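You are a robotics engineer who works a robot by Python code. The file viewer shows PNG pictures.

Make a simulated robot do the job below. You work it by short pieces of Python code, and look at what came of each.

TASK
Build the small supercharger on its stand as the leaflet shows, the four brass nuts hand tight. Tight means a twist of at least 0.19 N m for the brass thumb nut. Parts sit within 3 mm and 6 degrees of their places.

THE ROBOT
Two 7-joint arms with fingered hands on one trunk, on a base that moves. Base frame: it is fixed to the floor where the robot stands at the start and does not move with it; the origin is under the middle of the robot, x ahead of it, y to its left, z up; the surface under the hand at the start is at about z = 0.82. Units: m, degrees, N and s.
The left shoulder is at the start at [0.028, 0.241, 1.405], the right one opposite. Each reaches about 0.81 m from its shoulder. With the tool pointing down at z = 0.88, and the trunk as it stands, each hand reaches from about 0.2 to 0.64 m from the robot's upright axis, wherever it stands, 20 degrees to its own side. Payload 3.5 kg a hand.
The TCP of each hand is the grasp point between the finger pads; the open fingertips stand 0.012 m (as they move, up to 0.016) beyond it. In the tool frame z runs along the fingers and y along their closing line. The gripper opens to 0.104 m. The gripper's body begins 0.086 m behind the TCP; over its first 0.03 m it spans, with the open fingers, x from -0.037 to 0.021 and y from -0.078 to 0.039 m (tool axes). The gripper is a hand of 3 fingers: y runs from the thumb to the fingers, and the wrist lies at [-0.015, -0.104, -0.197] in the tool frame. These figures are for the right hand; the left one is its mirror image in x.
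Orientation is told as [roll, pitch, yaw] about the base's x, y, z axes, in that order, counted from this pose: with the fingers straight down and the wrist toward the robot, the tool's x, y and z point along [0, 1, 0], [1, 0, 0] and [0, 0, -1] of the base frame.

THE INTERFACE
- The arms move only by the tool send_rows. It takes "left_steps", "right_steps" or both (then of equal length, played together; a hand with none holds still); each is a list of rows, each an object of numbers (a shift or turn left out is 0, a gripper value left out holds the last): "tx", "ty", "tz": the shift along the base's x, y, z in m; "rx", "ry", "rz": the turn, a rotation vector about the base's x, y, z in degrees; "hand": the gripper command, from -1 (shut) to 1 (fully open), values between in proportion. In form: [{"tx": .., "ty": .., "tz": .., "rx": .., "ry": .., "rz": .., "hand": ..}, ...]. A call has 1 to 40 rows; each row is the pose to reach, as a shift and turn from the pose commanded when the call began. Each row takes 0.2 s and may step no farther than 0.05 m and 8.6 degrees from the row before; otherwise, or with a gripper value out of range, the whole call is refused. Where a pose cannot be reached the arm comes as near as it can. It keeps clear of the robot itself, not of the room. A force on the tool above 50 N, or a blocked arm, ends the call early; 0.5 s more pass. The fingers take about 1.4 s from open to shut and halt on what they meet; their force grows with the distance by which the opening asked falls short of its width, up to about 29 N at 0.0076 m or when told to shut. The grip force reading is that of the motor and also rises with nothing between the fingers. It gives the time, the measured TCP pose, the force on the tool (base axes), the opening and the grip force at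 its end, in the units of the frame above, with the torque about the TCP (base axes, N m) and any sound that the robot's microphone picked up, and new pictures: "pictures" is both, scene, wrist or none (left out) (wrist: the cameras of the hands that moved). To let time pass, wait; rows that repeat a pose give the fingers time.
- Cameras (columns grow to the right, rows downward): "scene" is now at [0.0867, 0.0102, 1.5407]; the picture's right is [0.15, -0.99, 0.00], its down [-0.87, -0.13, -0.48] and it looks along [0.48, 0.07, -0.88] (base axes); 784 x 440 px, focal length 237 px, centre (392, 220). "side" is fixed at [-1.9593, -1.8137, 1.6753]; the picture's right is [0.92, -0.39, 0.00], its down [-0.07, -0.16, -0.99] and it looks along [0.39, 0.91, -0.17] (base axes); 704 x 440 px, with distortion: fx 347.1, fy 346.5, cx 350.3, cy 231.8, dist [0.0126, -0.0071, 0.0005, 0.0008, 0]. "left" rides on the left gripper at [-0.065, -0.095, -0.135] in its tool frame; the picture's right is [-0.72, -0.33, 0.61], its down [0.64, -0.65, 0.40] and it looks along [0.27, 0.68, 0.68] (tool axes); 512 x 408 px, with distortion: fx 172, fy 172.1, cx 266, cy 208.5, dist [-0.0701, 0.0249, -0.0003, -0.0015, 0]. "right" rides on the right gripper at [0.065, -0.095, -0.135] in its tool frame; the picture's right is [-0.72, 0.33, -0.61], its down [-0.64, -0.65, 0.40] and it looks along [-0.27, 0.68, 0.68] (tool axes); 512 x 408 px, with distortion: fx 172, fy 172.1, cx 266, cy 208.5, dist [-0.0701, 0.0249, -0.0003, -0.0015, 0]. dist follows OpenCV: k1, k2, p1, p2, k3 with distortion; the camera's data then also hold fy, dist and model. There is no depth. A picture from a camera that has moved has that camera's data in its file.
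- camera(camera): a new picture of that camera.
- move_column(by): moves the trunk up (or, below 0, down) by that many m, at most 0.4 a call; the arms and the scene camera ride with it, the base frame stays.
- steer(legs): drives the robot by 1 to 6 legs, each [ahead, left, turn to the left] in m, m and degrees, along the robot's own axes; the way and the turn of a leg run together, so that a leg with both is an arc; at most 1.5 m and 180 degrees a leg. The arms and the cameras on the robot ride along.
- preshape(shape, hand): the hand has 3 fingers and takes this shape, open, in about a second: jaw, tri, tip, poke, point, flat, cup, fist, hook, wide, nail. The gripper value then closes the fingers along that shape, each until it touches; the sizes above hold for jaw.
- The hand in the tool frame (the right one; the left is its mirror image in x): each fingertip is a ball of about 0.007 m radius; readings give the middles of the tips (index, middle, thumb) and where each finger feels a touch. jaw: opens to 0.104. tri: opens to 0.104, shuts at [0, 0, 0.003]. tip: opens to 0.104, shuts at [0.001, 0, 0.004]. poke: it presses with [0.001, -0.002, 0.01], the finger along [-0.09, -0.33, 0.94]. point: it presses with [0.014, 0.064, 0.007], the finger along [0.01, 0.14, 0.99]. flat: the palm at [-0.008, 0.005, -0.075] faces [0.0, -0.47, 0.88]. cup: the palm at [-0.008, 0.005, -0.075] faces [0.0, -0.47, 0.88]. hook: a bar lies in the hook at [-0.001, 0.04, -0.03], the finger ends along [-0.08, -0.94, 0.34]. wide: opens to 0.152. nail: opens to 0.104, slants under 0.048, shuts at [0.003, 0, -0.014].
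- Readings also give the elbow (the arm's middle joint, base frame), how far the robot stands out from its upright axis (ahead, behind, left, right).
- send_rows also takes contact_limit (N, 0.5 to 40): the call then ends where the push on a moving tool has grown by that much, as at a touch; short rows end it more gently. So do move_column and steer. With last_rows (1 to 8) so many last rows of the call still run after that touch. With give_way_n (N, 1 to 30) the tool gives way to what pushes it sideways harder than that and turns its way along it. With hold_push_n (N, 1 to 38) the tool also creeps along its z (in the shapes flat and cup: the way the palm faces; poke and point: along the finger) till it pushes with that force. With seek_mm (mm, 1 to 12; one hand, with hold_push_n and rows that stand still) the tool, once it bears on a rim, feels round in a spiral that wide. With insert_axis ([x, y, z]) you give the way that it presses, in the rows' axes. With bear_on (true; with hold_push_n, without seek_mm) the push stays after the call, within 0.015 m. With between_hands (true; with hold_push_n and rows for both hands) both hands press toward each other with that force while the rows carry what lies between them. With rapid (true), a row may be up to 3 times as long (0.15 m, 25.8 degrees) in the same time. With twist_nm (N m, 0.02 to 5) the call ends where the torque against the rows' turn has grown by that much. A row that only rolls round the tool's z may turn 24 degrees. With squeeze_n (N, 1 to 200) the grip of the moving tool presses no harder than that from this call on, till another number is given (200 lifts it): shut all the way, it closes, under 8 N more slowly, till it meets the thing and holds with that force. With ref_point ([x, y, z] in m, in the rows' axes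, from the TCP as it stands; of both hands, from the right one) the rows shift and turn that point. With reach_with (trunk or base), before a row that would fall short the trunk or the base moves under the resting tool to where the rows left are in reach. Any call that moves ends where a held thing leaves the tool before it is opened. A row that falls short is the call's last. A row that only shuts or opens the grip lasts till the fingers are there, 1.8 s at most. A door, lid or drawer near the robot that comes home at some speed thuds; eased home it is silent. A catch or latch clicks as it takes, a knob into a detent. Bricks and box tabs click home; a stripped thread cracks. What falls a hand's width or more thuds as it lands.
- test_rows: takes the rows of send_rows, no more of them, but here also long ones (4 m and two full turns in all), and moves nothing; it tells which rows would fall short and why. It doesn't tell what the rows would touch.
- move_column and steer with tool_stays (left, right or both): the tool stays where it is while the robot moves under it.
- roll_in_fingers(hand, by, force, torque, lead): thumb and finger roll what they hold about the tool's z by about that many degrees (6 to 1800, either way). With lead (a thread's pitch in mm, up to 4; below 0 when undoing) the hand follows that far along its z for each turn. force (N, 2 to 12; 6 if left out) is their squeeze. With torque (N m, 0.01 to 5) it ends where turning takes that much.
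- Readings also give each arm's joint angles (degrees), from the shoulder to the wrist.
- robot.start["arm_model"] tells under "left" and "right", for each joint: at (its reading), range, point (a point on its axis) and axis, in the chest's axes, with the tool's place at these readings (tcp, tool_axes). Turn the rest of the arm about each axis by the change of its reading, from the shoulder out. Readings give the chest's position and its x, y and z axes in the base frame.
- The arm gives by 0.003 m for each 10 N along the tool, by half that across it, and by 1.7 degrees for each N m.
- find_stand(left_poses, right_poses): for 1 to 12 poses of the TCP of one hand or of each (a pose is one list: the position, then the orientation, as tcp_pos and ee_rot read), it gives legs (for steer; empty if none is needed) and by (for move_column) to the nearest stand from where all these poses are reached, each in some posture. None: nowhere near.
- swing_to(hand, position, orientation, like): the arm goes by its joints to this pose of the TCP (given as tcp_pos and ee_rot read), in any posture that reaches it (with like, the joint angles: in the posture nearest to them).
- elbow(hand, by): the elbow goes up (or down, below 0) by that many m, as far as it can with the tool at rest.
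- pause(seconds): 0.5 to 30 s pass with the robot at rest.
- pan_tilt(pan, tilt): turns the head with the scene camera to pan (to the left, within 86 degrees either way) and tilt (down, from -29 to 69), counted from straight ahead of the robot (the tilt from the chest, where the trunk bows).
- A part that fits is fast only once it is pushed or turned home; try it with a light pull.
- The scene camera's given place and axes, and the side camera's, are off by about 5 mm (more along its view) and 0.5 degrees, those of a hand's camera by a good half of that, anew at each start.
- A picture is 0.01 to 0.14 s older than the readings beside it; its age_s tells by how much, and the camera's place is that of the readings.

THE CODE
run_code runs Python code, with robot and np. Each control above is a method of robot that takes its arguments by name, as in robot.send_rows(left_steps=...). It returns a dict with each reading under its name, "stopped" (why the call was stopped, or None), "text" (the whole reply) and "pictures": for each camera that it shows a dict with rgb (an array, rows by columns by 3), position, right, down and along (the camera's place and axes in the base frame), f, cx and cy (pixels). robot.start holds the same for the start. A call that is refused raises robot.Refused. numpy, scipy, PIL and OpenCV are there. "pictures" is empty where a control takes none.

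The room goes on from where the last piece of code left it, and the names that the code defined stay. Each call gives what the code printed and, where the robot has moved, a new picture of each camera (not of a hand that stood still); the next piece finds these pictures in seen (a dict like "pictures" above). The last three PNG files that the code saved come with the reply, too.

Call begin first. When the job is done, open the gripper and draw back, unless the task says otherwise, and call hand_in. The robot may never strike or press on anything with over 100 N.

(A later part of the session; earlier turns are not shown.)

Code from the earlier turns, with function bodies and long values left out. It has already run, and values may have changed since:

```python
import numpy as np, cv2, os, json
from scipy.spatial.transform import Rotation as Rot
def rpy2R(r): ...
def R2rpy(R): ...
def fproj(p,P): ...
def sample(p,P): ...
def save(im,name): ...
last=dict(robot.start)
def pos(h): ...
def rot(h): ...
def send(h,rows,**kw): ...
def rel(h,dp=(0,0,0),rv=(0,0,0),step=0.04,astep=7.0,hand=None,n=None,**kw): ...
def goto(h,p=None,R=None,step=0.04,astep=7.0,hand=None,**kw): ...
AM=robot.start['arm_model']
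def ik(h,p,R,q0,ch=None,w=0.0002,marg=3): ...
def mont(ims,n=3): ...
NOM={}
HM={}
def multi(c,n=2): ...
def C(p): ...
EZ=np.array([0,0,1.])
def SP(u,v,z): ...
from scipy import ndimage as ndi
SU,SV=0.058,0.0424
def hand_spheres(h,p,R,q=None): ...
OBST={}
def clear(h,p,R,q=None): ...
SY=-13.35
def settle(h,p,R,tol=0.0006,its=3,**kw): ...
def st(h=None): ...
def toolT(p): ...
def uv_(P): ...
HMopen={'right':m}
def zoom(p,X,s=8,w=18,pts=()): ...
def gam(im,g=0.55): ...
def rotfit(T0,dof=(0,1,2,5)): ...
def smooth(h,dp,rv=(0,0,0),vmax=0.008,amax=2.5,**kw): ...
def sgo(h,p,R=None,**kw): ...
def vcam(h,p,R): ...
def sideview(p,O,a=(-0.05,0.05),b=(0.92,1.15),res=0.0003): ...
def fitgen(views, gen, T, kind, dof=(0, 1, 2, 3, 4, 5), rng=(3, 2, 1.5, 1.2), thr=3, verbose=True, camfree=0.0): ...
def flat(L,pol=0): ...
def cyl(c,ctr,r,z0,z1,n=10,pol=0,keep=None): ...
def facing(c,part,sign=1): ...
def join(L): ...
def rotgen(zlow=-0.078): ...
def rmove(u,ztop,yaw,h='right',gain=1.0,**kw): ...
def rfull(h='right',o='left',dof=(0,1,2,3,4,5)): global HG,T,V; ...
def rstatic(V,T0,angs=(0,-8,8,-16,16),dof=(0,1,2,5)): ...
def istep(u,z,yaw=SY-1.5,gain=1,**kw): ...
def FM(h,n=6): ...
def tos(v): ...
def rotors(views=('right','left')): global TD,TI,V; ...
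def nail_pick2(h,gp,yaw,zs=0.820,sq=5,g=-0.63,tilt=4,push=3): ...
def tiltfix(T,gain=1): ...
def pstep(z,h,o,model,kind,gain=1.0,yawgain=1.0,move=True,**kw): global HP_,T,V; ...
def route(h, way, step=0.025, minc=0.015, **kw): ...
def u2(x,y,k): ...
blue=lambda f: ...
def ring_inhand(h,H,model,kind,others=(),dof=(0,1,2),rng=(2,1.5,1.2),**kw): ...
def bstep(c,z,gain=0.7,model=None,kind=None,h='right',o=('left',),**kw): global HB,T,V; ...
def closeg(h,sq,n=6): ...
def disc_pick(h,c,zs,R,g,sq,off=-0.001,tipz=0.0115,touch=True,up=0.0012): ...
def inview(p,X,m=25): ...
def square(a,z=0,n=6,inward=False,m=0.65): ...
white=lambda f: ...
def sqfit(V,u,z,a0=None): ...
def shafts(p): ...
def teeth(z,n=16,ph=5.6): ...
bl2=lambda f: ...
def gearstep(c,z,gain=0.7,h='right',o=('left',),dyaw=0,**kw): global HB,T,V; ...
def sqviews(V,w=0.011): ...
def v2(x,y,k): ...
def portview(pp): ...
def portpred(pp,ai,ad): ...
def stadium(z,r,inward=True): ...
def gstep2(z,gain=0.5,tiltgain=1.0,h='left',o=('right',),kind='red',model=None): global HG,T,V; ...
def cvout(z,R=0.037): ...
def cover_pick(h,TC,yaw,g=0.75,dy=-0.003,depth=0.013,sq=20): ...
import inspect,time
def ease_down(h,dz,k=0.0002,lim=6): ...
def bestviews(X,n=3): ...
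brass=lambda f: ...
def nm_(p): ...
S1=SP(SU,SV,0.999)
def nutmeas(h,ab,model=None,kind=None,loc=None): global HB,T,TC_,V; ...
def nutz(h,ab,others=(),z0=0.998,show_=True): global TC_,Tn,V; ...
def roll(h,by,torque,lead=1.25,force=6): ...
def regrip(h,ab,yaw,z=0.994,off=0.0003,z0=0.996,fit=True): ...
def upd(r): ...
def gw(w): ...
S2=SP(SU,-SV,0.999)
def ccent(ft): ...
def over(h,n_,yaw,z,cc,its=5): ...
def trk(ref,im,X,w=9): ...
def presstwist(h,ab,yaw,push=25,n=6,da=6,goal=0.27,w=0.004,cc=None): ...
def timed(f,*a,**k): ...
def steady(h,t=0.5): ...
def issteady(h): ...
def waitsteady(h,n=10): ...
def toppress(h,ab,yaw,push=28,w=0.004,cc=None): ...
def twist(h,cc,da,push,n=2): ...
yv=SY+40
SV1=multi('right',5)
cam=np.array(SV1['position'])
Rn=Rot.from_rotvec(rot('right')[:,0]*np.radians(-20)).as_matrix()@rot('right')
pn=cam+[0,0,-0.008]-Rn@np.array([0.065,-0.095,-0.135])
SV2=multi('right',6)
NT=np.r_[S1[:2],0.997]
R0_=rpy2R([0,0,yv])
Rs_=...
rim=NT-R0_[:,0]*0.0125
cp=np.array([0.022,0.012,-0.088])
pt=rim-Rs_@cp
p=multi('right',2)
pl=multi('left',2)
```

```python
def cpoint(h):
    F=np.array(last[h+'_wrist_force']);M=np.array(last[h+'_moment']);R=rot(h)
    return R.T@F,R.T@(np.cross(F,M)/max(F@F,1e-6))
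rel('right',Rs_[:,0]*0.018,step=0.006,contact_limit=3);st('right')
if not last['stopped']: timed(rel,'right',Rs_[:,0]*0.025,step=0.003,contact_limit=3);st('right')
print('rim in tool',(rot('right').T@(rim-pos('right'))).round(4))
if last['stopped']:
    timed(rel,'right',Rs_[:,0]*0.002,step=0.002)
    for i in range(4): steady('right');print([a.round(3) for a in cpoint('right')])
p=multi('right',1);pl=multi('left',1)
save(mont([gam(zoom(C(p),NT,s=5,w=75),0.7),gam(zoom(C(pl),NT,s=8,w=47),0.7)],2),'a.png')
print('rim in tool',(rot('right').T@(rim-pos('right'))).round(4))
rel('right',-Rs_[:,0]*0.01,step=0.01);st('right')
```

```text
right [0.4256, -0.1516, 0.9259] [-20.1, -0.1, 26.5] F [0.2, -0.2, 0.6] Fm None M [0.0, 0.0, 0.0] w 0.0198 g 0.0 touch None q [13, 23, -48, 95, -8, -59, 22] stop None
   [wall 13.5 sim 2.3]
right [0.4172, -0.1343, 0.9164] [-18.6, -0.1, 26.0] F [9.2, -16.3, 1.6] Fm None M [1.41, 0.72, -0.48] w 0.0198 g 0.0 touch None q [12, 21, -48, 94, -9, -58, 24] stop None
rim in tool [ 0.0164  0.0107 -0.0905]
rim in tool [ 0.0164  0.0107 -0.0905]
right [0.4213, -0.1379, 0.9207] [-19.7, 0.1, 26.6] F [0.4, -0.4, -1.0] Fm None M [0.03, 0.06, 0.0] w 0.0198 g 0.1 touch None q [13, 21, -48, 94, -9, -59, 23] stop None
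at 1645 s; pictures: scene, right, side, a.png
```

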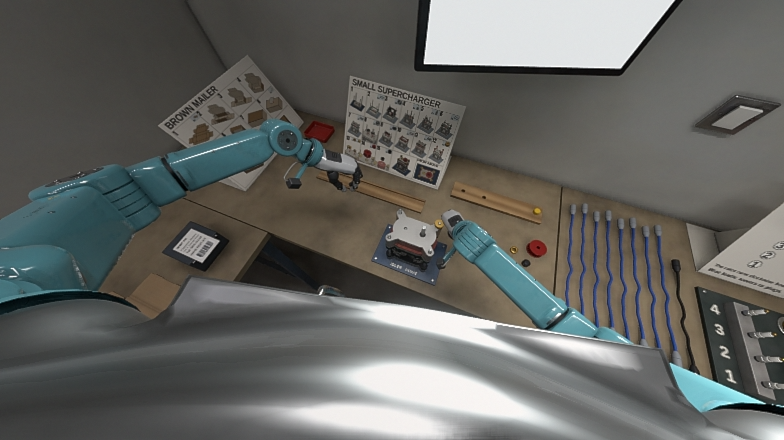

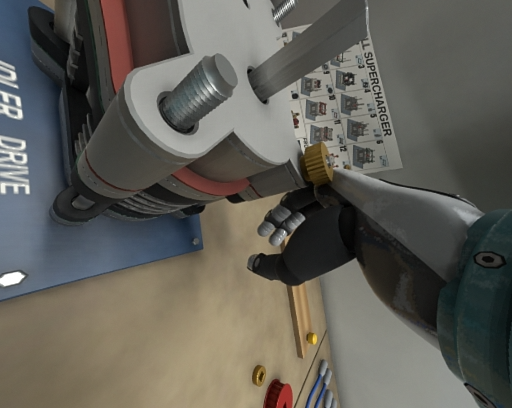

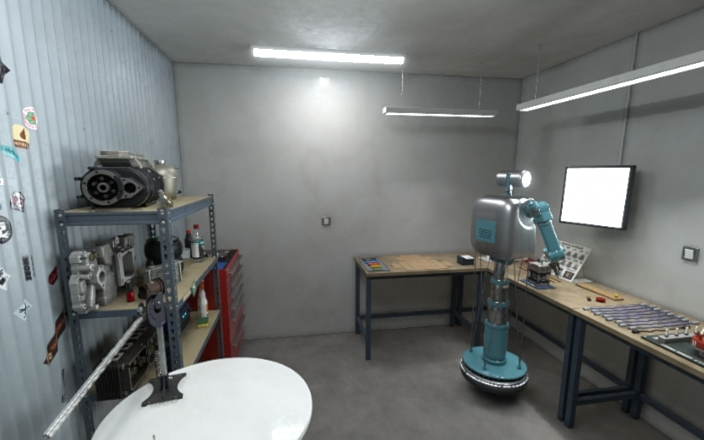

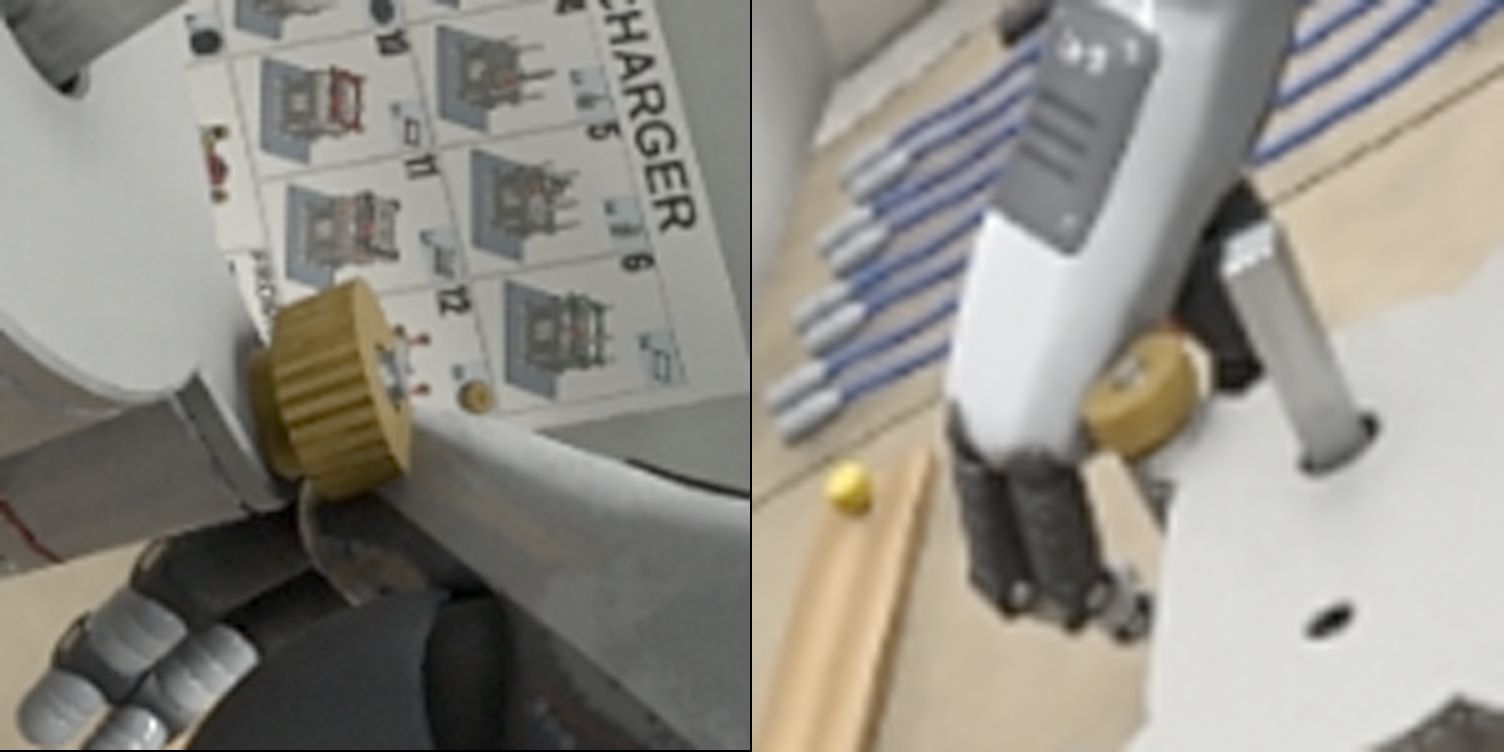

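```python
timed(rel,'right',Rs_[:,0]*0.008,step=0.003)
for i in range(4): steady('right');print([a.round(3) for a in cpoint('right')])
p=multi('right',2)
save(gam(zoom(C(p),NT,s=10,w=40),0.7),'a.png')
print('rim in tool',(rot('right').T@(rim-pos('right'))).round(4))
rel('right',-Rs_[:,0]*0.008,step=0.01);st('right')
```

```text
[wall 13.9 sim 0.9]
  ratio 17.6 F [ 4.8 -9.6  0.3] Fm [ 4.4  -9.75  0.47] M [0.85, 0.43, -0.15] g 0.1 w 0.0198 z 0.9186 None
[array([-10.246,   0.087,   3.211]), array([-0.026,  0.014, -0.085])]
  ratio 16.7 F [  8.1 -13.2   0.6] Fm [ 4.67 -9.53  0.25] M [1.09, 0.53, -0.32] g 0.0 w 0.0198 z 0.9186 None
[array([-14.773,   1.467,   4.452]), array([-0.021,  0.021, -0.075])]
  ratio 18.4 F [  6.2 -13.5   0.9] Fm [ 4.54 -9.41  0.7 ] M [1.11, 0.46, -0.24] g 0.0 w 0.0198 z 0.9186 None
[array([-14.335,  -0.371,   3.984]), array([-0.022,  0.016, -0.078])]
  ratio 20.6 F [ 3.7 -8.5  0.4] Fm [ 4.58 -9.31  0.42] M [0.66, 0.31, -0.06] g 0.0 w 0.0198 z 0.9187 None
[array([-8.887, -0.417,  2.637]), array([-0.023,  0.007, -0.075])]
rim in tool [ 0.0181  0.0097 -0.089 ]
right [0.419, -0.1349, 0.9227] [-19.9, -0.1, 26.7] F [0.2, -1.5, -0.2] Fm None M [-0.01, 0.02, -0.03] w 0.0198 g 0.0 touch None q [13, 21, -48, 94, -10, -59, 23] stop None
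at 1649 s; pictures: scene, side, a.png
```

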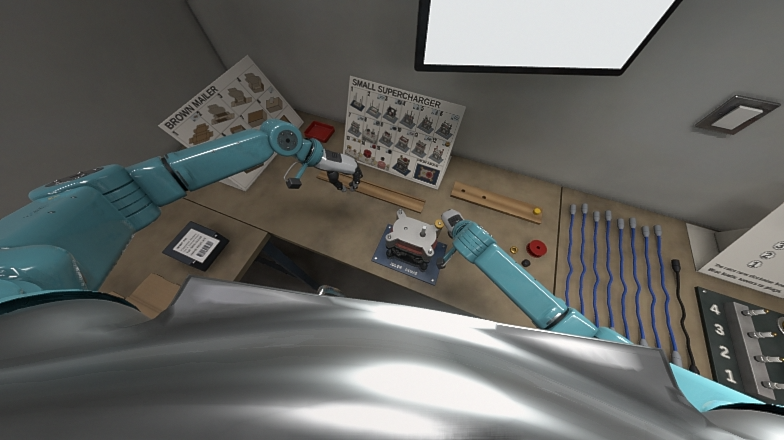

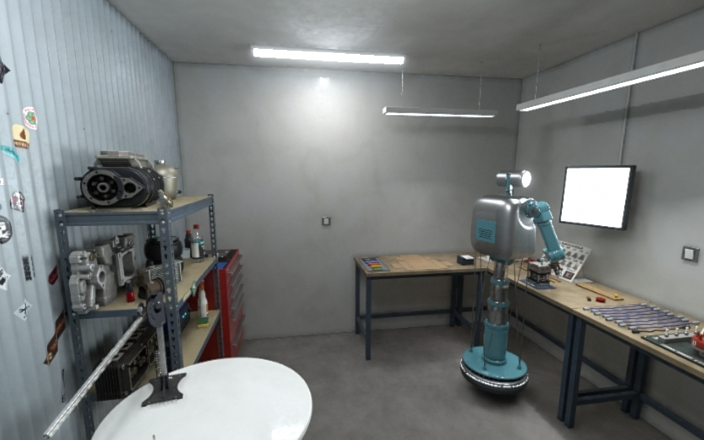

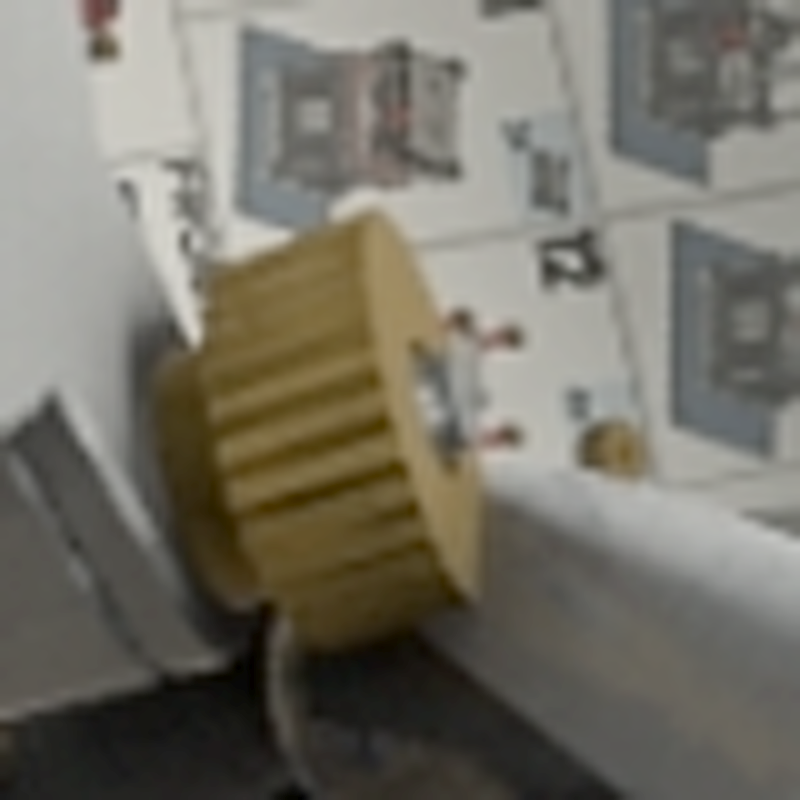

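```python
def unroll(p,ax,r=0.0125,z=(0.9885,0.997),span=70):
    p=C(p);d=p['position'][:2]-ax[:2];a0=np.arctan2(d[1],d[0])
    a=a0+np.radians(np.arange(-span,span,0.2));zs=np.arange(z[1],z[0],-0.0001);A,Zs=np.meshgrid(a,zs)
    P=np.c_[ax[0]+r*np.cos(A.ravel()),ax[1]+r*np.sin(A.ravel()),Zs.ravel()]
    return sample(p,P).reshape(len(zs),len(a),3)
xh=R0_[:,0];yh=R0_[:,1]
K=[multi('right',3)];p00=pos('right').copy()
timed(send,'right',[dict(zip(('tx','ty','tz'),map(float,xh*d))) for d in (0.005,0.0105,0.0105,0.0105)]);print('mean',(R0_.T@np.array(last['right_mean force'])).round(1))
K.append(multi('right',3))
for i in range(2):
    timed(send,'right',[dict(zip(('tx','ty','tz'),map(float,-yh*d))) for d in (0.003,0.006,0.006,0.006,0.006)]);print('mean',(R0_.T@np.array(last['right_mean force'])).round(1),'moved',(R0_.T@(pos('right')-p00)).round(4))
    K.append(multi('right',3))
rel('right',-xh*0.0115,step=0.012);st('right');K.append(multi('right',3))
save(mont([gam(zoom(C(p),NT-[0,0,0.005],s=9,w=28),0.7) for p in K],3),'a.png')
save(gam(np.vstack([unroll(p,S1) for p in K]),0.7),'b.png')
```

```text
[wall 22.0 sim 1.3]
mean [-10.7   2.4  -2.6]
   [wall 20.3 sim 1.8]
mean [-11.    3.  -10.4] moved [ 0.0038 -0.004  -0.0026]
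   [wall 24.3 sim 1.5]
mean [-12.2  -2.5  -5.8] moved [ 0.0023 -0.0139  0.0016]
right [0.4089, -0.1447, 0.9222] [-20.0, -0.1, 26.8] F [0.1, 0.0, -0.4] Fm None M [0.0, -0.02, 0.01] w 0.0199 g 0.1 touch None q [11, 23, -48, 97, -10, -59, 23] stop None
at 1655 s; pictures: scene, right, side, a.png, b.png
```

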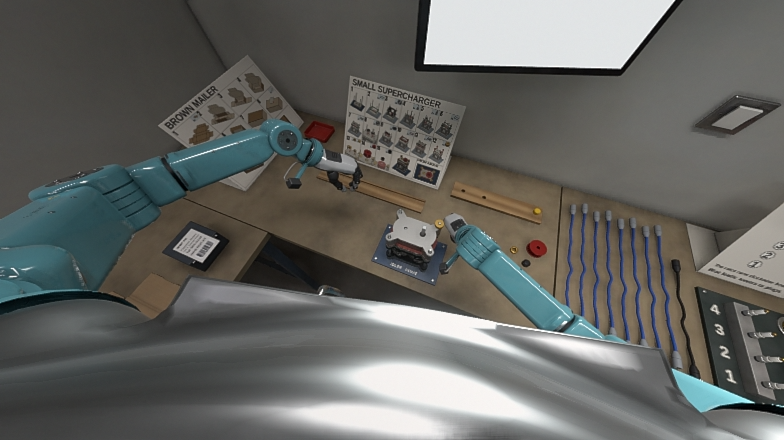

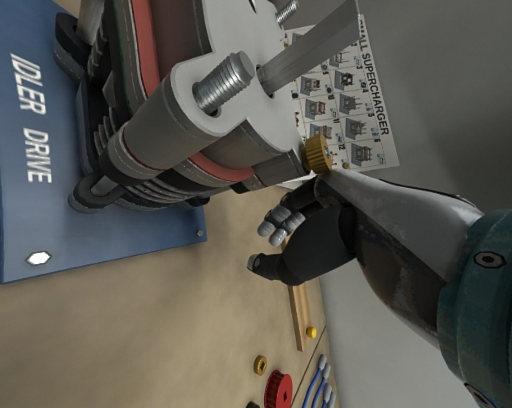

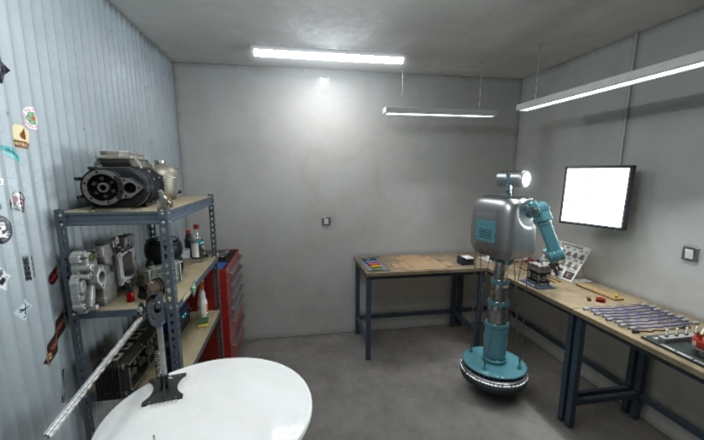

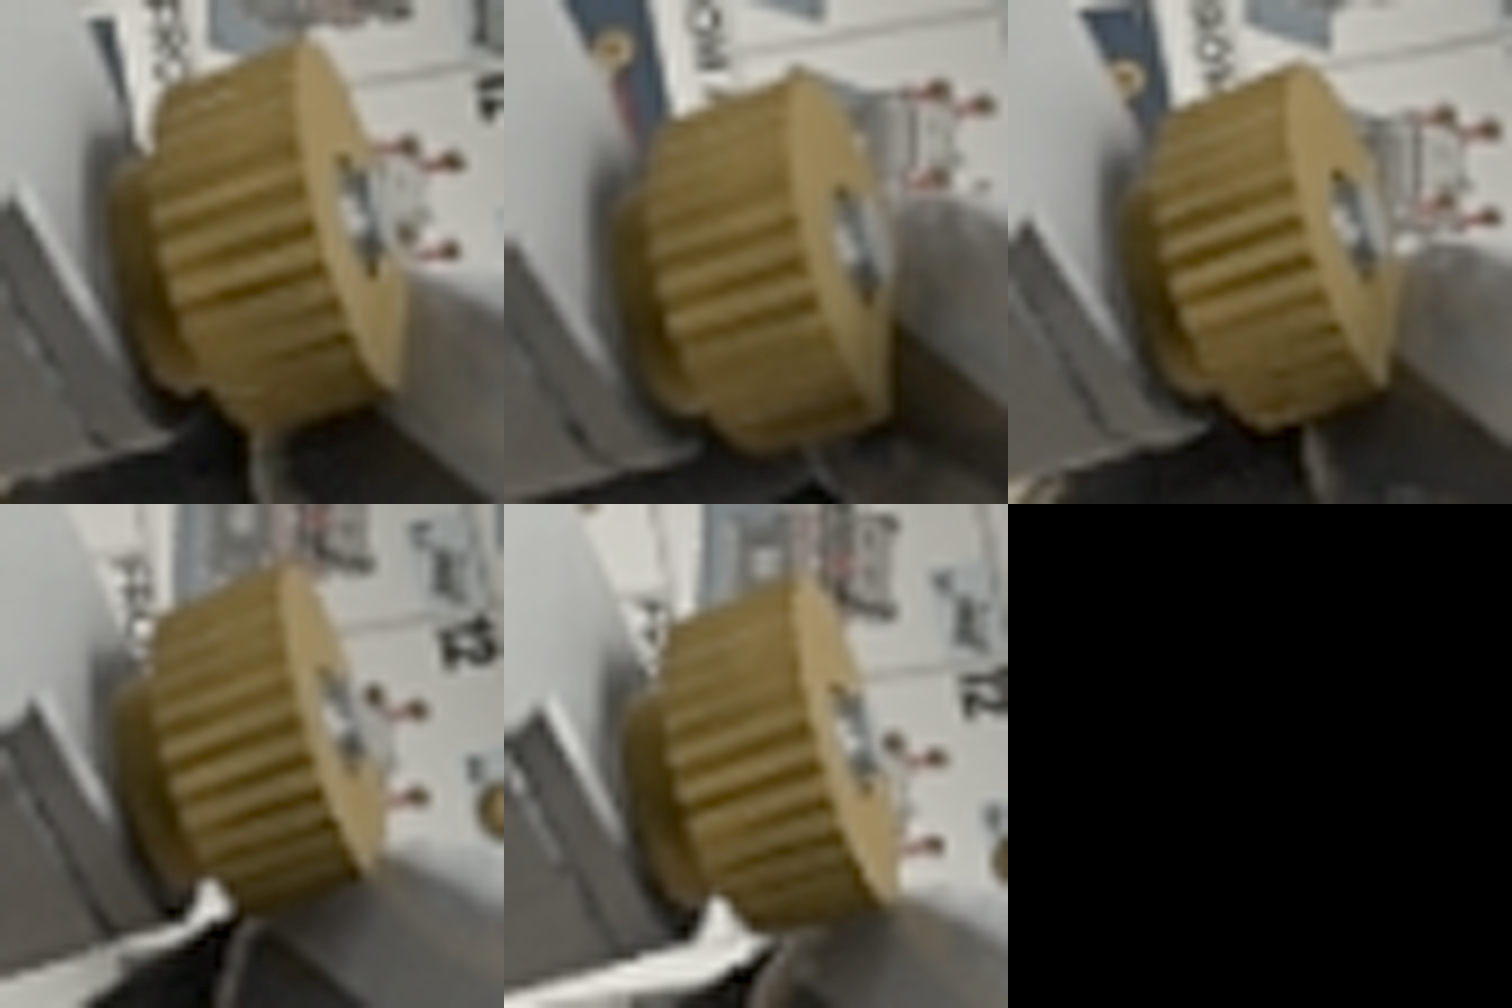

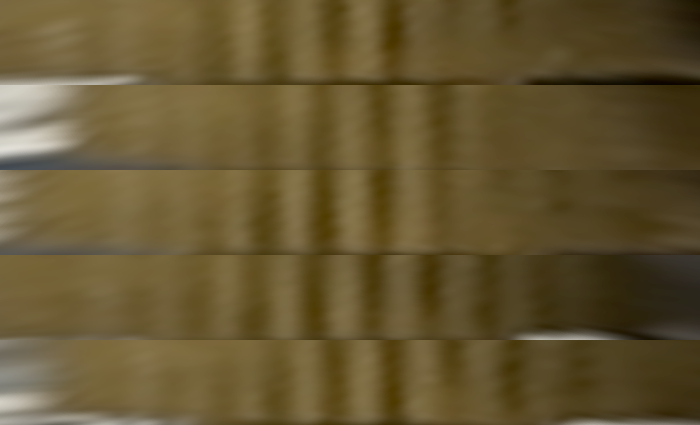

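```python
rel('right',-xh*0.04,step=0.02)
print({k:np.array(v).shape for k,v in OBST.items()})
```

```text
{'studs': (124, 3), 'leaf': (352, 3), 'drive': (20, 3), 'wall': (840, 3), 'mailer': (352, 3)}
at 1655 s; pictures: scene, right, side
```

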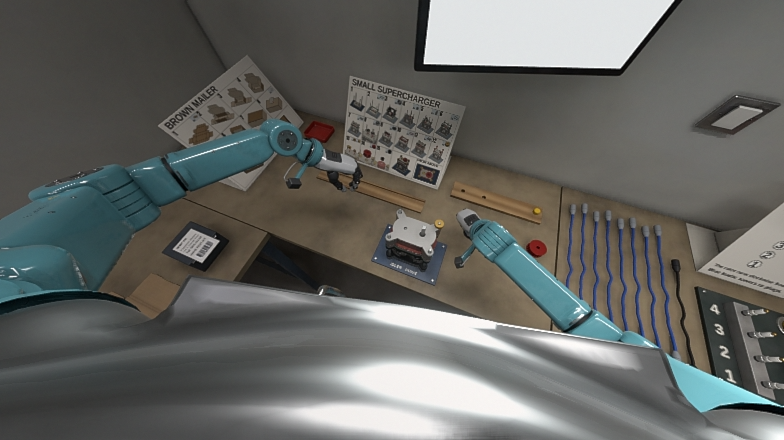

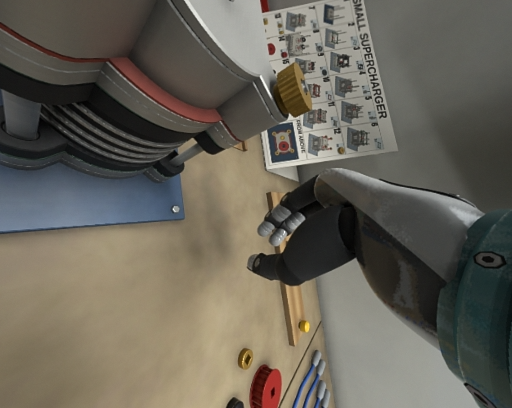

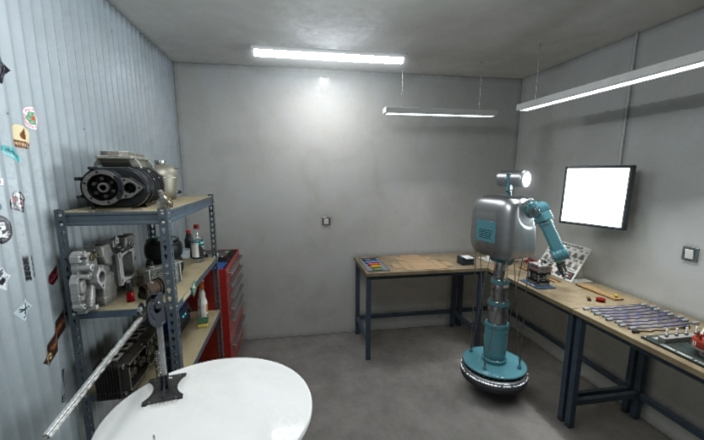

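```python
stk=[]
for z in np.arange(0.83,0.9831,0.0117):
    for a in np.radians(np.arange(0,360,10)):
        r_=0.0378 if z>0.95 else 0.047
        stk.append(SP(np.sign(np.cos(a))*0.024+r_*np.cos(a),r_*np.sin(a),z))
    for u in (-0.012,0,0.012):
        for s_ in(-1,1): stk.append(SP(u,s_*r_,z))
    for a_,b_ in((1,1),(1,-1),(-1,1),(-1,-1)):
        for a in np.radians(np.arange(0,360,30)): stk.append(SP(a_*SU+0.012*np.cos(a),b_*SV+0.012*np.sin(a),z))
for u in np.arange(-0.05,0.051,0.01):
    for v in np.arange(-0.03,0.031,0.01): stk.append(SP(u,v,0.983))
OBST['stack']=np.array(stk)
def pokeR(h,head,roll,dip=0):
    sx=1 if h=='right' else -1
    dt=np.array([-0.09*sx,-0.33,0.94]);dt/=np.linalg.norm(dt);xt=np.array([sx,0,0.])-dt*dt[0]*sx;xt/=np.linalg.norm(xt)
    a=np.radians(head);b=np.radians(dip);d=np.array([np.cos(a)*np.cos(b),np.sin(a)*np.cos(b),-np.sin(b)]);up=EZ-d*d[2];up/=np.linalg.norm(up)
    up=Rot.from_rotvec(d*np.radians(roll)*sx).apply(up)
    return np.c_[d,up,np.cross(d,up)]@np.c_[dt,xt,np.cross(dt,xt)].T,d
def pokepose(h,S,head,roll,inc=47,dip=0,back=0.0,z=0.9925):
    R,d=pokeR(h,head,roll,dip);dh=d*[1,1,0];dh/=np.linalg.norm(dh);lf=np.cross(EZ,dh);i=np.radians(inc)
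    ball=np.r_[S[:2],z]+0.019*(-dh*np.cos(i)+lf*np.sin(i))-d*back
    return ball-R@np.array([0.001*(1 if h=='right' else -1),0.0,0.003]),R,d
rg=np.array(AM['right']['range']);print(rg)
for head in (45,60,75,90):
    for roll in (-30,0,30,60):
        p,R,d=pokepose('right',S1,head,roll);best=None
        for q0 in (last['right_joint angles'],[0,20,-30,100,60,0,0],[0,20,-30,100,-60,0,0]):
            q,e=ik('right',p,R,np.array(q0,float));m=min((q-rg[:,0]).min(),(rg[:,1]-q).min())
            if e<0.002 and(best is None or m>best[0]): best=(m,q)
        if best: print(head,roll,'marg',round(best[0]),best[1].round(),'wrist',(p+R@[-0.015,-0.104,-0.197]).round(3),clear('right',p,R,best[1])['stack'])
        else: print(head,roll,None)
```

```text
[[ -66.  170.]
 [ -23.  147.]
 [-147.  147.]
 [   2.  144.]
 [-164.  164.]
 [-115.  115.]
 [-172.  172.]]
45 -30 None
45 0 marg 28 [ -3.   5. -52.  66.  73.  69.  39.] wrist [ 0.159 -0.069  0.963] (-0.015, 3)
45 30 marg 22 [-19.  -1. -31.  93.  96.  40.  17.] wrist [ 0.164 -0.074  1.049] (0.007, 1)
45 60 marg 12 [-16.   6. -31. 110. 152.  52. -10.] wrist [ 0.199 -0.109  1.12 ] (0.011, 0)
60 -30 marg 16 [ 13.  -2. -50.  18.  40.  92.  64.] wrist [ 0.197 -0.151  0.884] (-0.001, 1)
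60 0 marg 39 [ -3.  16. -53.  72.  68.  57.  47.] wrist [ 0.165 -0.132  0.963] (-0.001, 3)
60 30 marg 30 [-20.   7. -27.  98. 110.  22.   4.] wrist [ 0.171 -0.136  1.049] (0.01, 1)
60 60 marg 3 [-23. -20.  -1. 112.   8. -47.  98.] wrist [ 0.213 -0.161  1.12 ] (0.016, 0)
75 -30 marg 9 [ 16.  -1. -33.  11.  11.  92.  79.] wrist [ 0.222 -0.202  0.884] (0.009, 1)
75 0 marg 45 [ -2.  22. -50.  73.  53.  45.  64.] wrist [ 0.187 -0.192  0.963] (0.009, 1)
75 30 marg 27 [-21.   4. -12.  99.  43. -11.  65.] wrist [ 0.194 -0.194  1.049] (0.015, 0)
75 60 marg 17 [-17.  -6.  -2. 110.  24. -56.  92.] wrist [ 0.241 -0.207  1.12 ] (0.016, 0)
90 -30 None
90 0 marg 54 [  9.  31. -63.  69.  46.  46.  82.] wrist [ 0.223 -0.244  0.963] (0.015, 0)
90 30 marg 41 [-13.  18. -18.  95.  75. -18.  43.] wrist [ 0.23  -0.244  1.049] (0.015, 0)
90 60 marg 40 [ -7.  17. -15. 104.  43. -54.  95.] wrist [ 0.28  -0.244  1.12 ] (0.016, 0)
at 1655 s; pictures: none, as the robot has not moved
```

```python
def findview(h,X,avoid=(),n=4000,dr=(0.085,0.115),el=(20,45),seed=0,q0=None,top_=5):
    rng=np.random.default_rng(seed);out=[];rg=np.array(AM[h]['range']);q0=np.array(last[h+'_joint angles']) if q0 is None else q0
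    OB=np.vstack([OBST[k] for k in('stack','drive','studs','leaf','mailer')]);from scipy.spatial import cKDTree;tr=cKDTree(OB)
    for i in range(n):
        az=rng.uniform(0,2*np.pi);e=np.radians(rng.uniform(*el));d=rng.uniform(*dr)
        c=X+d*np.array([np.cos(e)*np.cos(az),np.cos(e)*np.sin(az),np.sin(e)])
        R=rpy2R([rng.uniform(-50,50),rng.uniform(-50,10),rng.uniform(-110,30) if h=='left' else rng.uniform(-30,110)])
        p=c-R@NOM[h][0];v=vcam(h,p,R);uv=fproj(v,np.array([X]))[0]
        if not(50<uv[0]<460 and 45<uv[1]<360): continue
        u_,v_=uv.astype(int)
        if HMopen[h][v_-30:v_+30,u_-30:u_+30].any() or HM[h][v_-30:v_+30,u_-30:u_+30].any(): continue
        seg_=c+(X-c)*np.linspace(0,0.8,20)[:,None]
        if np.linalg.norm(seg_[:,None]-np.array(OBST['drive'])[None],axis=2).min()<0.018: continue
        S=hand_spheres(h,p,R)
        cl=min(min(tr.query(cc_)[0]-r,cc_[2]-r-0.84) for cc_,r in S)
        if cl<0.02: continue
        if avoid and min(np.linalg.norm(a-b)-r1-r2 for a,r1 in S for b,r2 in avoid)<0.035: continue
        q,er=ik(h,p,R,q0)
        if er>0.002: continue
        m=min((q-rg[:,0]).min(),(rg[:,1]-q).min())
        if m<12: continue
        S=hand_spheres(h,p,R,q)
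        if min(tr.query(cc_)[0]-r for cc_,r in S)<0.02: continue
        out.append((d+0.0003*np.abs(q-q0).max(),d,p,R,q,uv,cl))
    out.sort(key=lambda t:t[0])
    for o in out[:top_]: print(round(o[1],3),o[2].round(3),np.round(R2rpy(o[3])),o[4].round(),o[5].round(),round(o[6],3),'cam uv',uv_(o[2]+o[3]@NOM[h][0]).round(3))
    return out
pP,RP,dP=pokepose('right',S1,85,30);qP,e=ik('right',pP,RP,np.array([-15,14,-17,96,68,-16,49.]))
vs=findview('left',np.r_[S1[:2],0.993],avoid=hand_spheres('right',pP,RP,qP),n=12000,dr=(0.08,0.13))
```

```text
0.082 [ 0.513 -0.133  0.983] [  49.    1. -105.] [ 50.  -1. -85.  54.  55. -13. -66.] [281. 123.] 0.02 cam uv [-0.014  0.021  1.026]
0.081 [ 0.52  -0.149  1.036] [  50.  -23. -106.] [  61.    2. -107.   52.   50.   19.  -25.] [403. 101.] 0.026 cam uv [-0.011  0.034  1.034]
0.089 [ 0.513 -0.049  0.913] [  9.  -1. -63.] [ 50.  -5. -78.  33.  67. -27. -33.] [333.  75.] 0.022 cam uv [-0.015  0.018  1.037]
0.093 [ 0.505 -0.032  0.92 ] [  9.   2. -55.] [ 48.   0. -75.  47.  44. -35.  -7.] [341.  94.] 0.02 cam uv [-0.009  0.01   1.049]
0.09 [ 0.488 -0.134  0.966] [ 24. -11. -99.] [ 50.  -6. -76.  39. 101. -30. -94.] [322. 174.] 0.024 cam uv [-0.011  0.018  1.045]
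at 1655 s; pictures: none, as the robot has not moved
```

```python
ok=route('right',[(pos('right')+[0,-0.05,0.06],rot('right'))],step=0.03,minc=0.01)
upd(robot.preshape(shape='poke',hand='right'));print(last['right_fingertips'])
ok=route('right',[(pP-dP*0.06+[0,0,0.01],RP)],step=0.03,minc=0.01);st('right')
ok=route('left',[(np.array([0.51,0.06,1.03]),[5,0,-63]),(np.array([0.513,-0.045,1.0]),[9,-1,-63]),(np.array([0.513,-0.045,0.922]),[9,-1,-63])],step=0.025,minc=0.015);st('left')
print(last['right_fingertips'])
pl=multi('left',3);save(gam(zoom(C(pl),NT-[0,0,0.005],s=10,w=40),0.7),'a.png');save(gam(unroll(pl,S1),0.7),'b.png')
```

```text
worst (0.074, 'stack', 4, array([ 0.429, -0.205,  0.951]))
goto err [ 0.0009 -0.0002  0.0039] [0. 0. 0.]
[[0.0021, 0.0029, 0.0041], [-0.0088, -0.0044, -0.042], [0.0108, 0.0017, -0.0392]]
worst (0.075, 'stack', 0, array([ 0.38 , -0.153,  1.002]))
goto err [ 0.0014  0.001  -0.0039] [-0.3 -0.   0.2]
right [0.3783, -0.1536, 1.0058] [84.2, 30.0, -27.4] F [-0.6, -0.3, -0.4] Fm None M [-0.03, 0.0, 0.0] w 0.0 g 0.0 touch None q [-17, 30, -21, 100, 80, -8, 50] stop None
worst (0.028, 'drive', 9, array([ 0.513, -0.045,  0.922]))
goto err [ 0.0009  0.001  -0.0031] [-0.2  0.4 -0.1]
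left [0.5115, -0.0447, 0.9195] [8.9, -0.7, -62.9] F [-0.7, 0.3, -0.7] Fm None M [0.02, 0.02, 0.03] w 0.0079 g 0.0 touch None q [49, -2, -76, 40, 60, -30, -28] stop None
[[0.0027, -0.0007, 0.003], [-0.009, -0.0034, -0.0475], [0.0063, -0.0028, -0.0412]]
at 1667 s; pictures: scene, right, left, side, a.png, b.png
```

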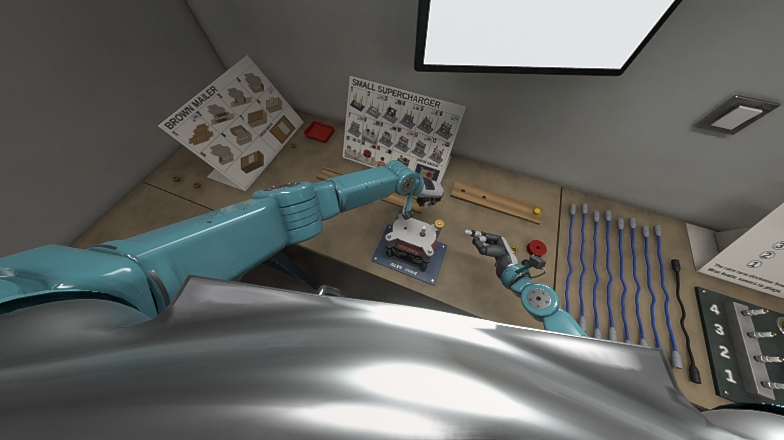

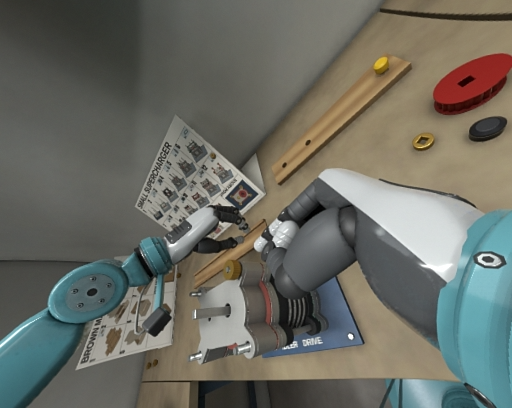

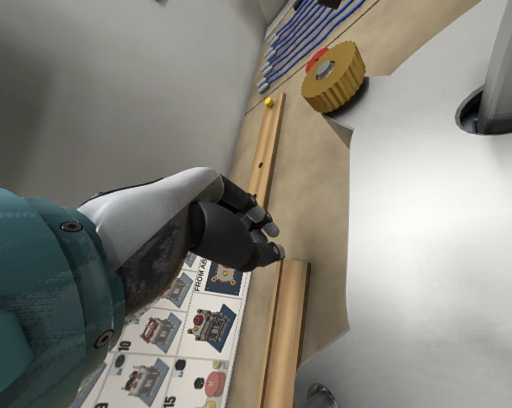

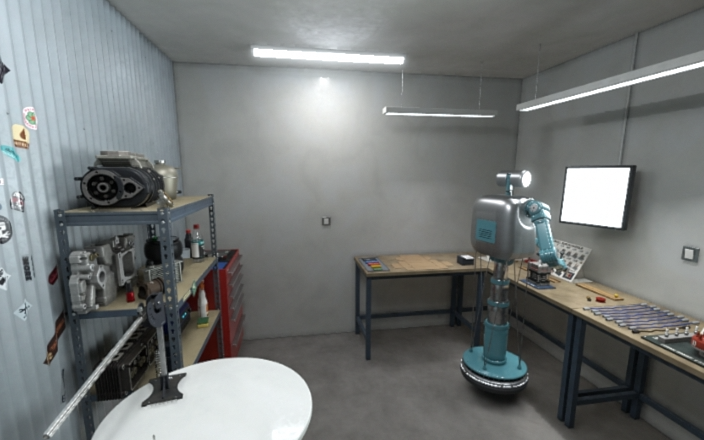

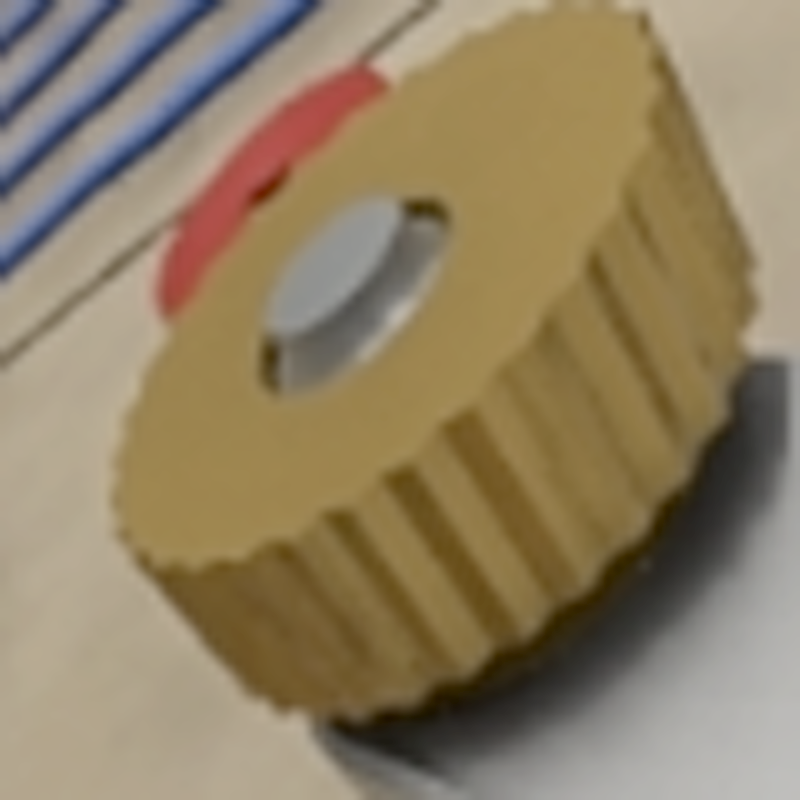

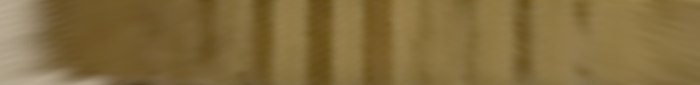

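```python
class Knurl:
    def __init__(s,h,S):
        s.h=h;s.S=S;s.ref=multi(h,3);s.q=C(s.ref);s.uv=fproj(s.q,np.array([np.r_[S[:2],0.998]]))[0];s.ph=None;s.tot=0;s.ims=[];s.per=None;s.add(s.ref)
    def add(s,p=None):
        p=multi(s.h,2) if p is None else p
        g=lambda a:cv2.cvtColor(a['rgb'],cv2.COLOR_RGB2GRAY)
        p0=np.array([[s.uv]],np.float32)
        p1,_,_=cv2.calcOpticalFlowPyrLK(g(s.ref),g(p),p0,None,winSize=(21,21),maxLevel=2,criteria=(3,50,0.001));d=(p1-p0).ravel()
        q=dict(s.ref);q['rgb']=cv2.warpAffine(p['rgb'],np.float32([[1,0,-d[0]],[0,1,-d[1]]]),(512,408),flags=cv2.INTER_CUBIC)
        im=unroll(q,s.S,z=(0.990,0.996));s.ims.append(im[::2]);pr=im.astype(float).mean((0,2));a=np.arange(-70,70,0.2)[:len(pr)]
        pr=pr-ndi.uniform_filter1d(pr,58)
        if s.per is None:
            en=ndi.uniform_filter1d(pr**2,150);en[abs(a)>35]=0;s.a0=a[en.argmax()];s.w=np.exp(-((a-s.a0)/16)**2)
            ps=np.arange(9,15,0.05);s.per=ps[np.argmax([abs((pr*s.w*np.exp(-2j*np.pi*(a-s.a0)/P)).sum()) for P in ps])];print('period',s.per,'at',s.a0)
        z=(pr*s.w*np.exp(-2j*np.pi*(a-s.a0)/s.per)).sum();ph=np.angle(z)/2/np.pi*s.per
        dd=0 if s.ph is None else (ph-s.ph+s.per/2)%s.per-s.per/2
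        s.ph=ph;s.tot+=dd;s.last=p
        return 'knurl cw %+.1f tot %+.1f (amp %.0f shift %s)'%(dd,s.tot,abs(z)/50,d.round(1))
def ballpos(h):
    Tt=toolT(multi(h,1));return Tt[:3,3]+Tt[:3,:3]@np.array(last[h+'_fingertips'][0])
def pokeset(h,S,head,roll,inc=47,back=0.006,z=0.9925):
    p,R,d=pokepose(h,S,head,roll,inc,0,back,z);p=p+R@(np.array([0.001*(1 if h=='right' else -1),0.0,0.003])-np.array(last[h+'_fingertips'][0])*[1,1,0]-[0,0,0.003])
    goto(h,p-d*0.012,R,step=0.015);e=settle(h,p,R,tol=0.0007,its=4);print('settle',e[0].round(4));return d
dP=pokeset('right',S1,85,30);st('right');print(last['right_fingertips'],(ballpos('right')-np.r_[S1[:2],0]).round(4))
KN=Knurl('left',S1);print(KN.add())
pr=multi('right',2)
save(mont([gam(zoom(C(KN.last),NT-[0,0,0.005],s=5,w=70),0.7),gam(zoom(C(pr),NT-[0,0,0.005],s=12,w=29),0.7)],2),'a.png')
```

```text
settle [0.001  0.0006 0.0002]
right [0.3856, -0.099, 0.9904] [83.8, 30.2, -27.3] F [-0.2, -0.8, 0.2] Fm None M [0.0, -0.01, -0.01] w 0.0 g 0.0 touch None q [-16, 17, -18, 96, 66, -13, 53] stop None
[[0.0027, -0.0007, 0.003], [-0.009, -0.0034, -0.0475], [0.0063, -0.0028, -0.0412]] [-0.0141 -0.018   0.9921]
period 11.250000000000032 at -4.399999999999068
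knurl cw -0.1 tot -0.1 (amp 25 shift [-0.   0.1])
at 1670 s; pictures: scene, right, side, a.png
```

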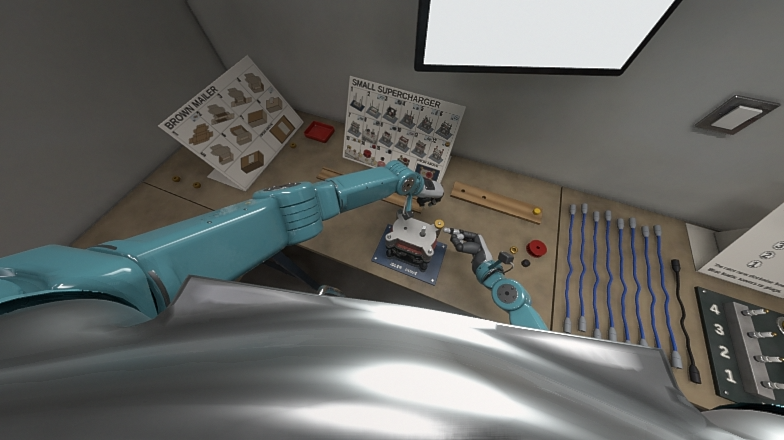

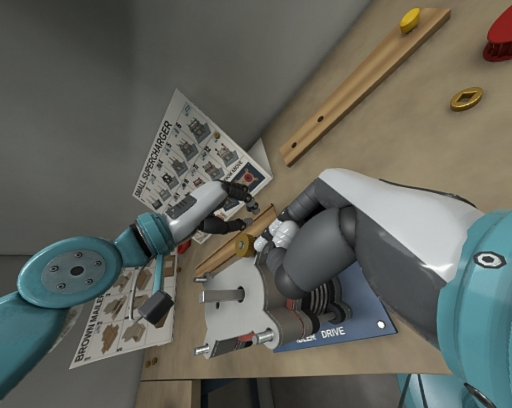

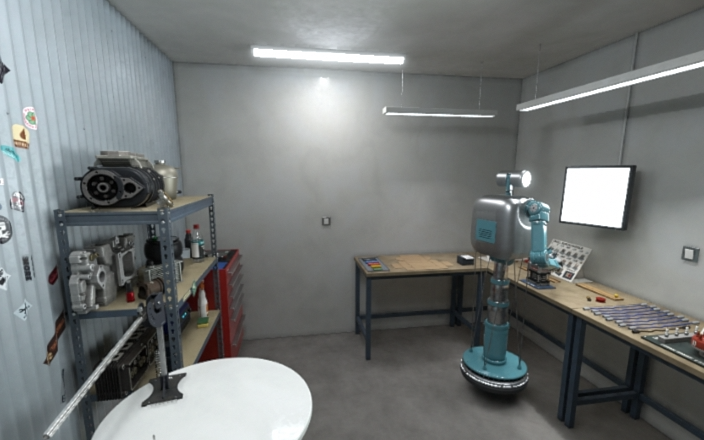

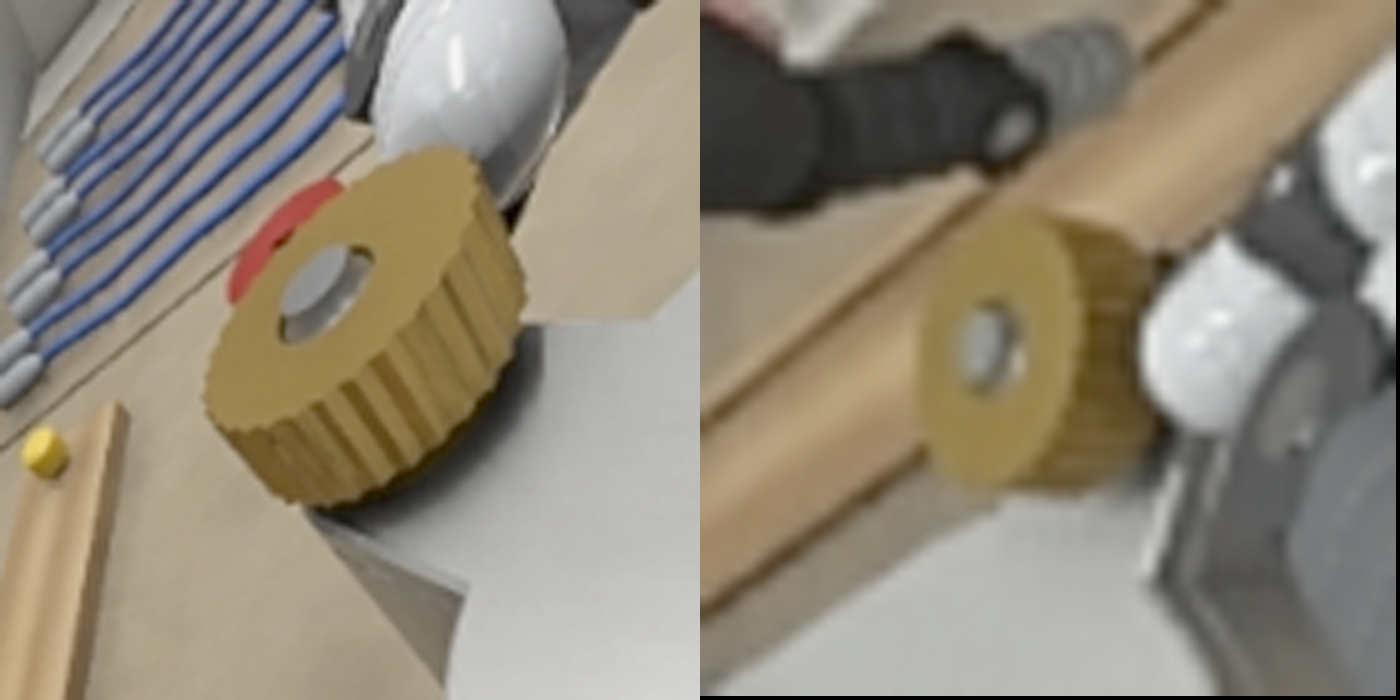

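```python
def pokestep(h,S,dv,KN=None,n=2):
    t0=time.time();s0=last['time'];row=dict(zip(('tx','ty','tz'),map(float,dv)))
    send(h,[row]*(n+1))
    F=np.array(last[h+'_mean force']);Fi=np.array(last[h+'_wrist_force']);b=pos(h)+rot(h)@np.array(last[h+'_fingertips'][0]);r=b[:2]-S[:2];n_=r/np.linalg.norm(r)
    t_=np.array([-n_[1],n_[0]]);tau=0.0125*F[:2]@t_
    print('Fn %.1f Ft %.1f Fz %.1f tau %.3f inst %.3f | ball r %.1f az %.0f z %.4f'%(F[:2]@n_,F[:2]@t_,F[2],tau,0.0125*Fi[:2]@t_,np.linalg.norm(r)*1000,np.degrees(np.arctan2(r[1],r[0])),b[2]),'touch',(last.get(h+'_touch') or [None])[0],'ratio %.0f'%((time.time()-t0)/(last['time']-s0)),KN.add() if KN else '')
    return tau,F
for i in range(10):
    tau,F=pokestep('right',S1,dP*(0.003 if i==0 else 0.0012),KN)
    if tau>0.08 or np.linalg.norm(F)>20 or last['stopped']: break
pr=multi('right',1)
save(mont([gam(zoom(C(KN.last),NT-[0,0,0.005],s=5,w=70),0.7),gam(zoom(C(pr),NT-[0,0,0.005],s=12,w=29),0.7)],2),'a.png')
rel('right',-dP*0.012,step=0.02);st('right');print(KN.add())
save(gam(np.vstack(KN.ims),0.7),'b.png')
```

```text
Fn 0.2 Ft -0.1 Fz -0.2 tau -0.001 inst -0.010 | ball r 20.6 az -131 z 0.9919 touch None ratio 1 knurl cw +0.1 tot -0.0 (amp 27 shift [ 0. -0.])
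Fn 1.0 Ft -0.7 Fz -0.3 tau -0.009 inst -0.003 | ball r 19.7 az -128 z 0.9928 touch None ratio 9 knurl cw -0.0 tot -0.1 (amp 26 shift [-0.   0.4])
Fn 3.4 Ft 1.9 Fz -0.3 tau 0.024 inst 0.008 | ball r 20.6 az -132 z 0.9925 touch None ratio 17 knurl cw +0.1 tot +0.1 (amp 26 shift [-0.1  0.9])
Fn 6.1 Ft 2.9 Fz -0.5 tau 0.036 inst 0.023 | ball r 20.6 az -138 z 0.9924 touch None ratio 17 knurl cw +0.6 tot +0.7 (amp 26 shift [-0.2  1.4])
Fn 8.2 Ft 2.9 Fz -1.3 tau 0.036 inst 0.040 | ball r 19.6 az -136 z 0.9920 touch None ratio 16 knurl cw -3.0 tot -2.3 (amp 25 shift [-0.2  1.7])
Fn 8.0 Ft 3.3 Fz -0.8 tau 0.041 inst 0.049 | ball r 19.5 az -136 z 0.9916 touch None ratio 15 knurl cw +3.0 tot +0.7 (amp 25 shift [-0.3  1.8])
Fn 9.3 Ft 3.9 Fz -1.3 tau 0.049 inst 0.048 | ball r 20.5 az -142 z 0.9908 touch None ratio 14 knurl cw -1.7 tot -1.0 (amp 24 shift [-0.4  2.1])
Fn 9.9 Ft 4.1 Fz 0.7 tau 0.051 inst 0.052 | ball r 20.5 az -151 z 0.9942 touch None ratio 12 knurl cw +5.3 tot +4.3 (amp 26 shift [-1.2  2.9])
Fn 10.2 Ft 3.2 Fz 1.1 tau 0.040 inst 0.031 | ball r 19.8 az -156 z 0.9936 touch None ratio 21 knurl cw +1.2 tot +5.5 (amp 27 shift [-1.   2.9])
Fn 9.5 Ft 3.5 Fz 0.9 tau 0.044 inst 0.041 | ball r 19.6 az -162 z 0.9939 touch None ratio 11 knurl cw +4.4 tot +9.9 (amp 26 shift [-0.2  0.6])
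right [0.3853, -0.0976, 0.9913] [83.9, 30.3, -27.4] F [-1.1, 0.8, 0.1] Fm None M [-0.01, -0.02, 0.01] w 0.0 g 0.2 touch None q [-16, 16, -18, 96, 65, -14, 53] stop None
knurl cw -0.0 tot +9.9 (amp 24 shift [-0.  0.])
at 1680 s; pictures: scene, side, a.png, b.png
```

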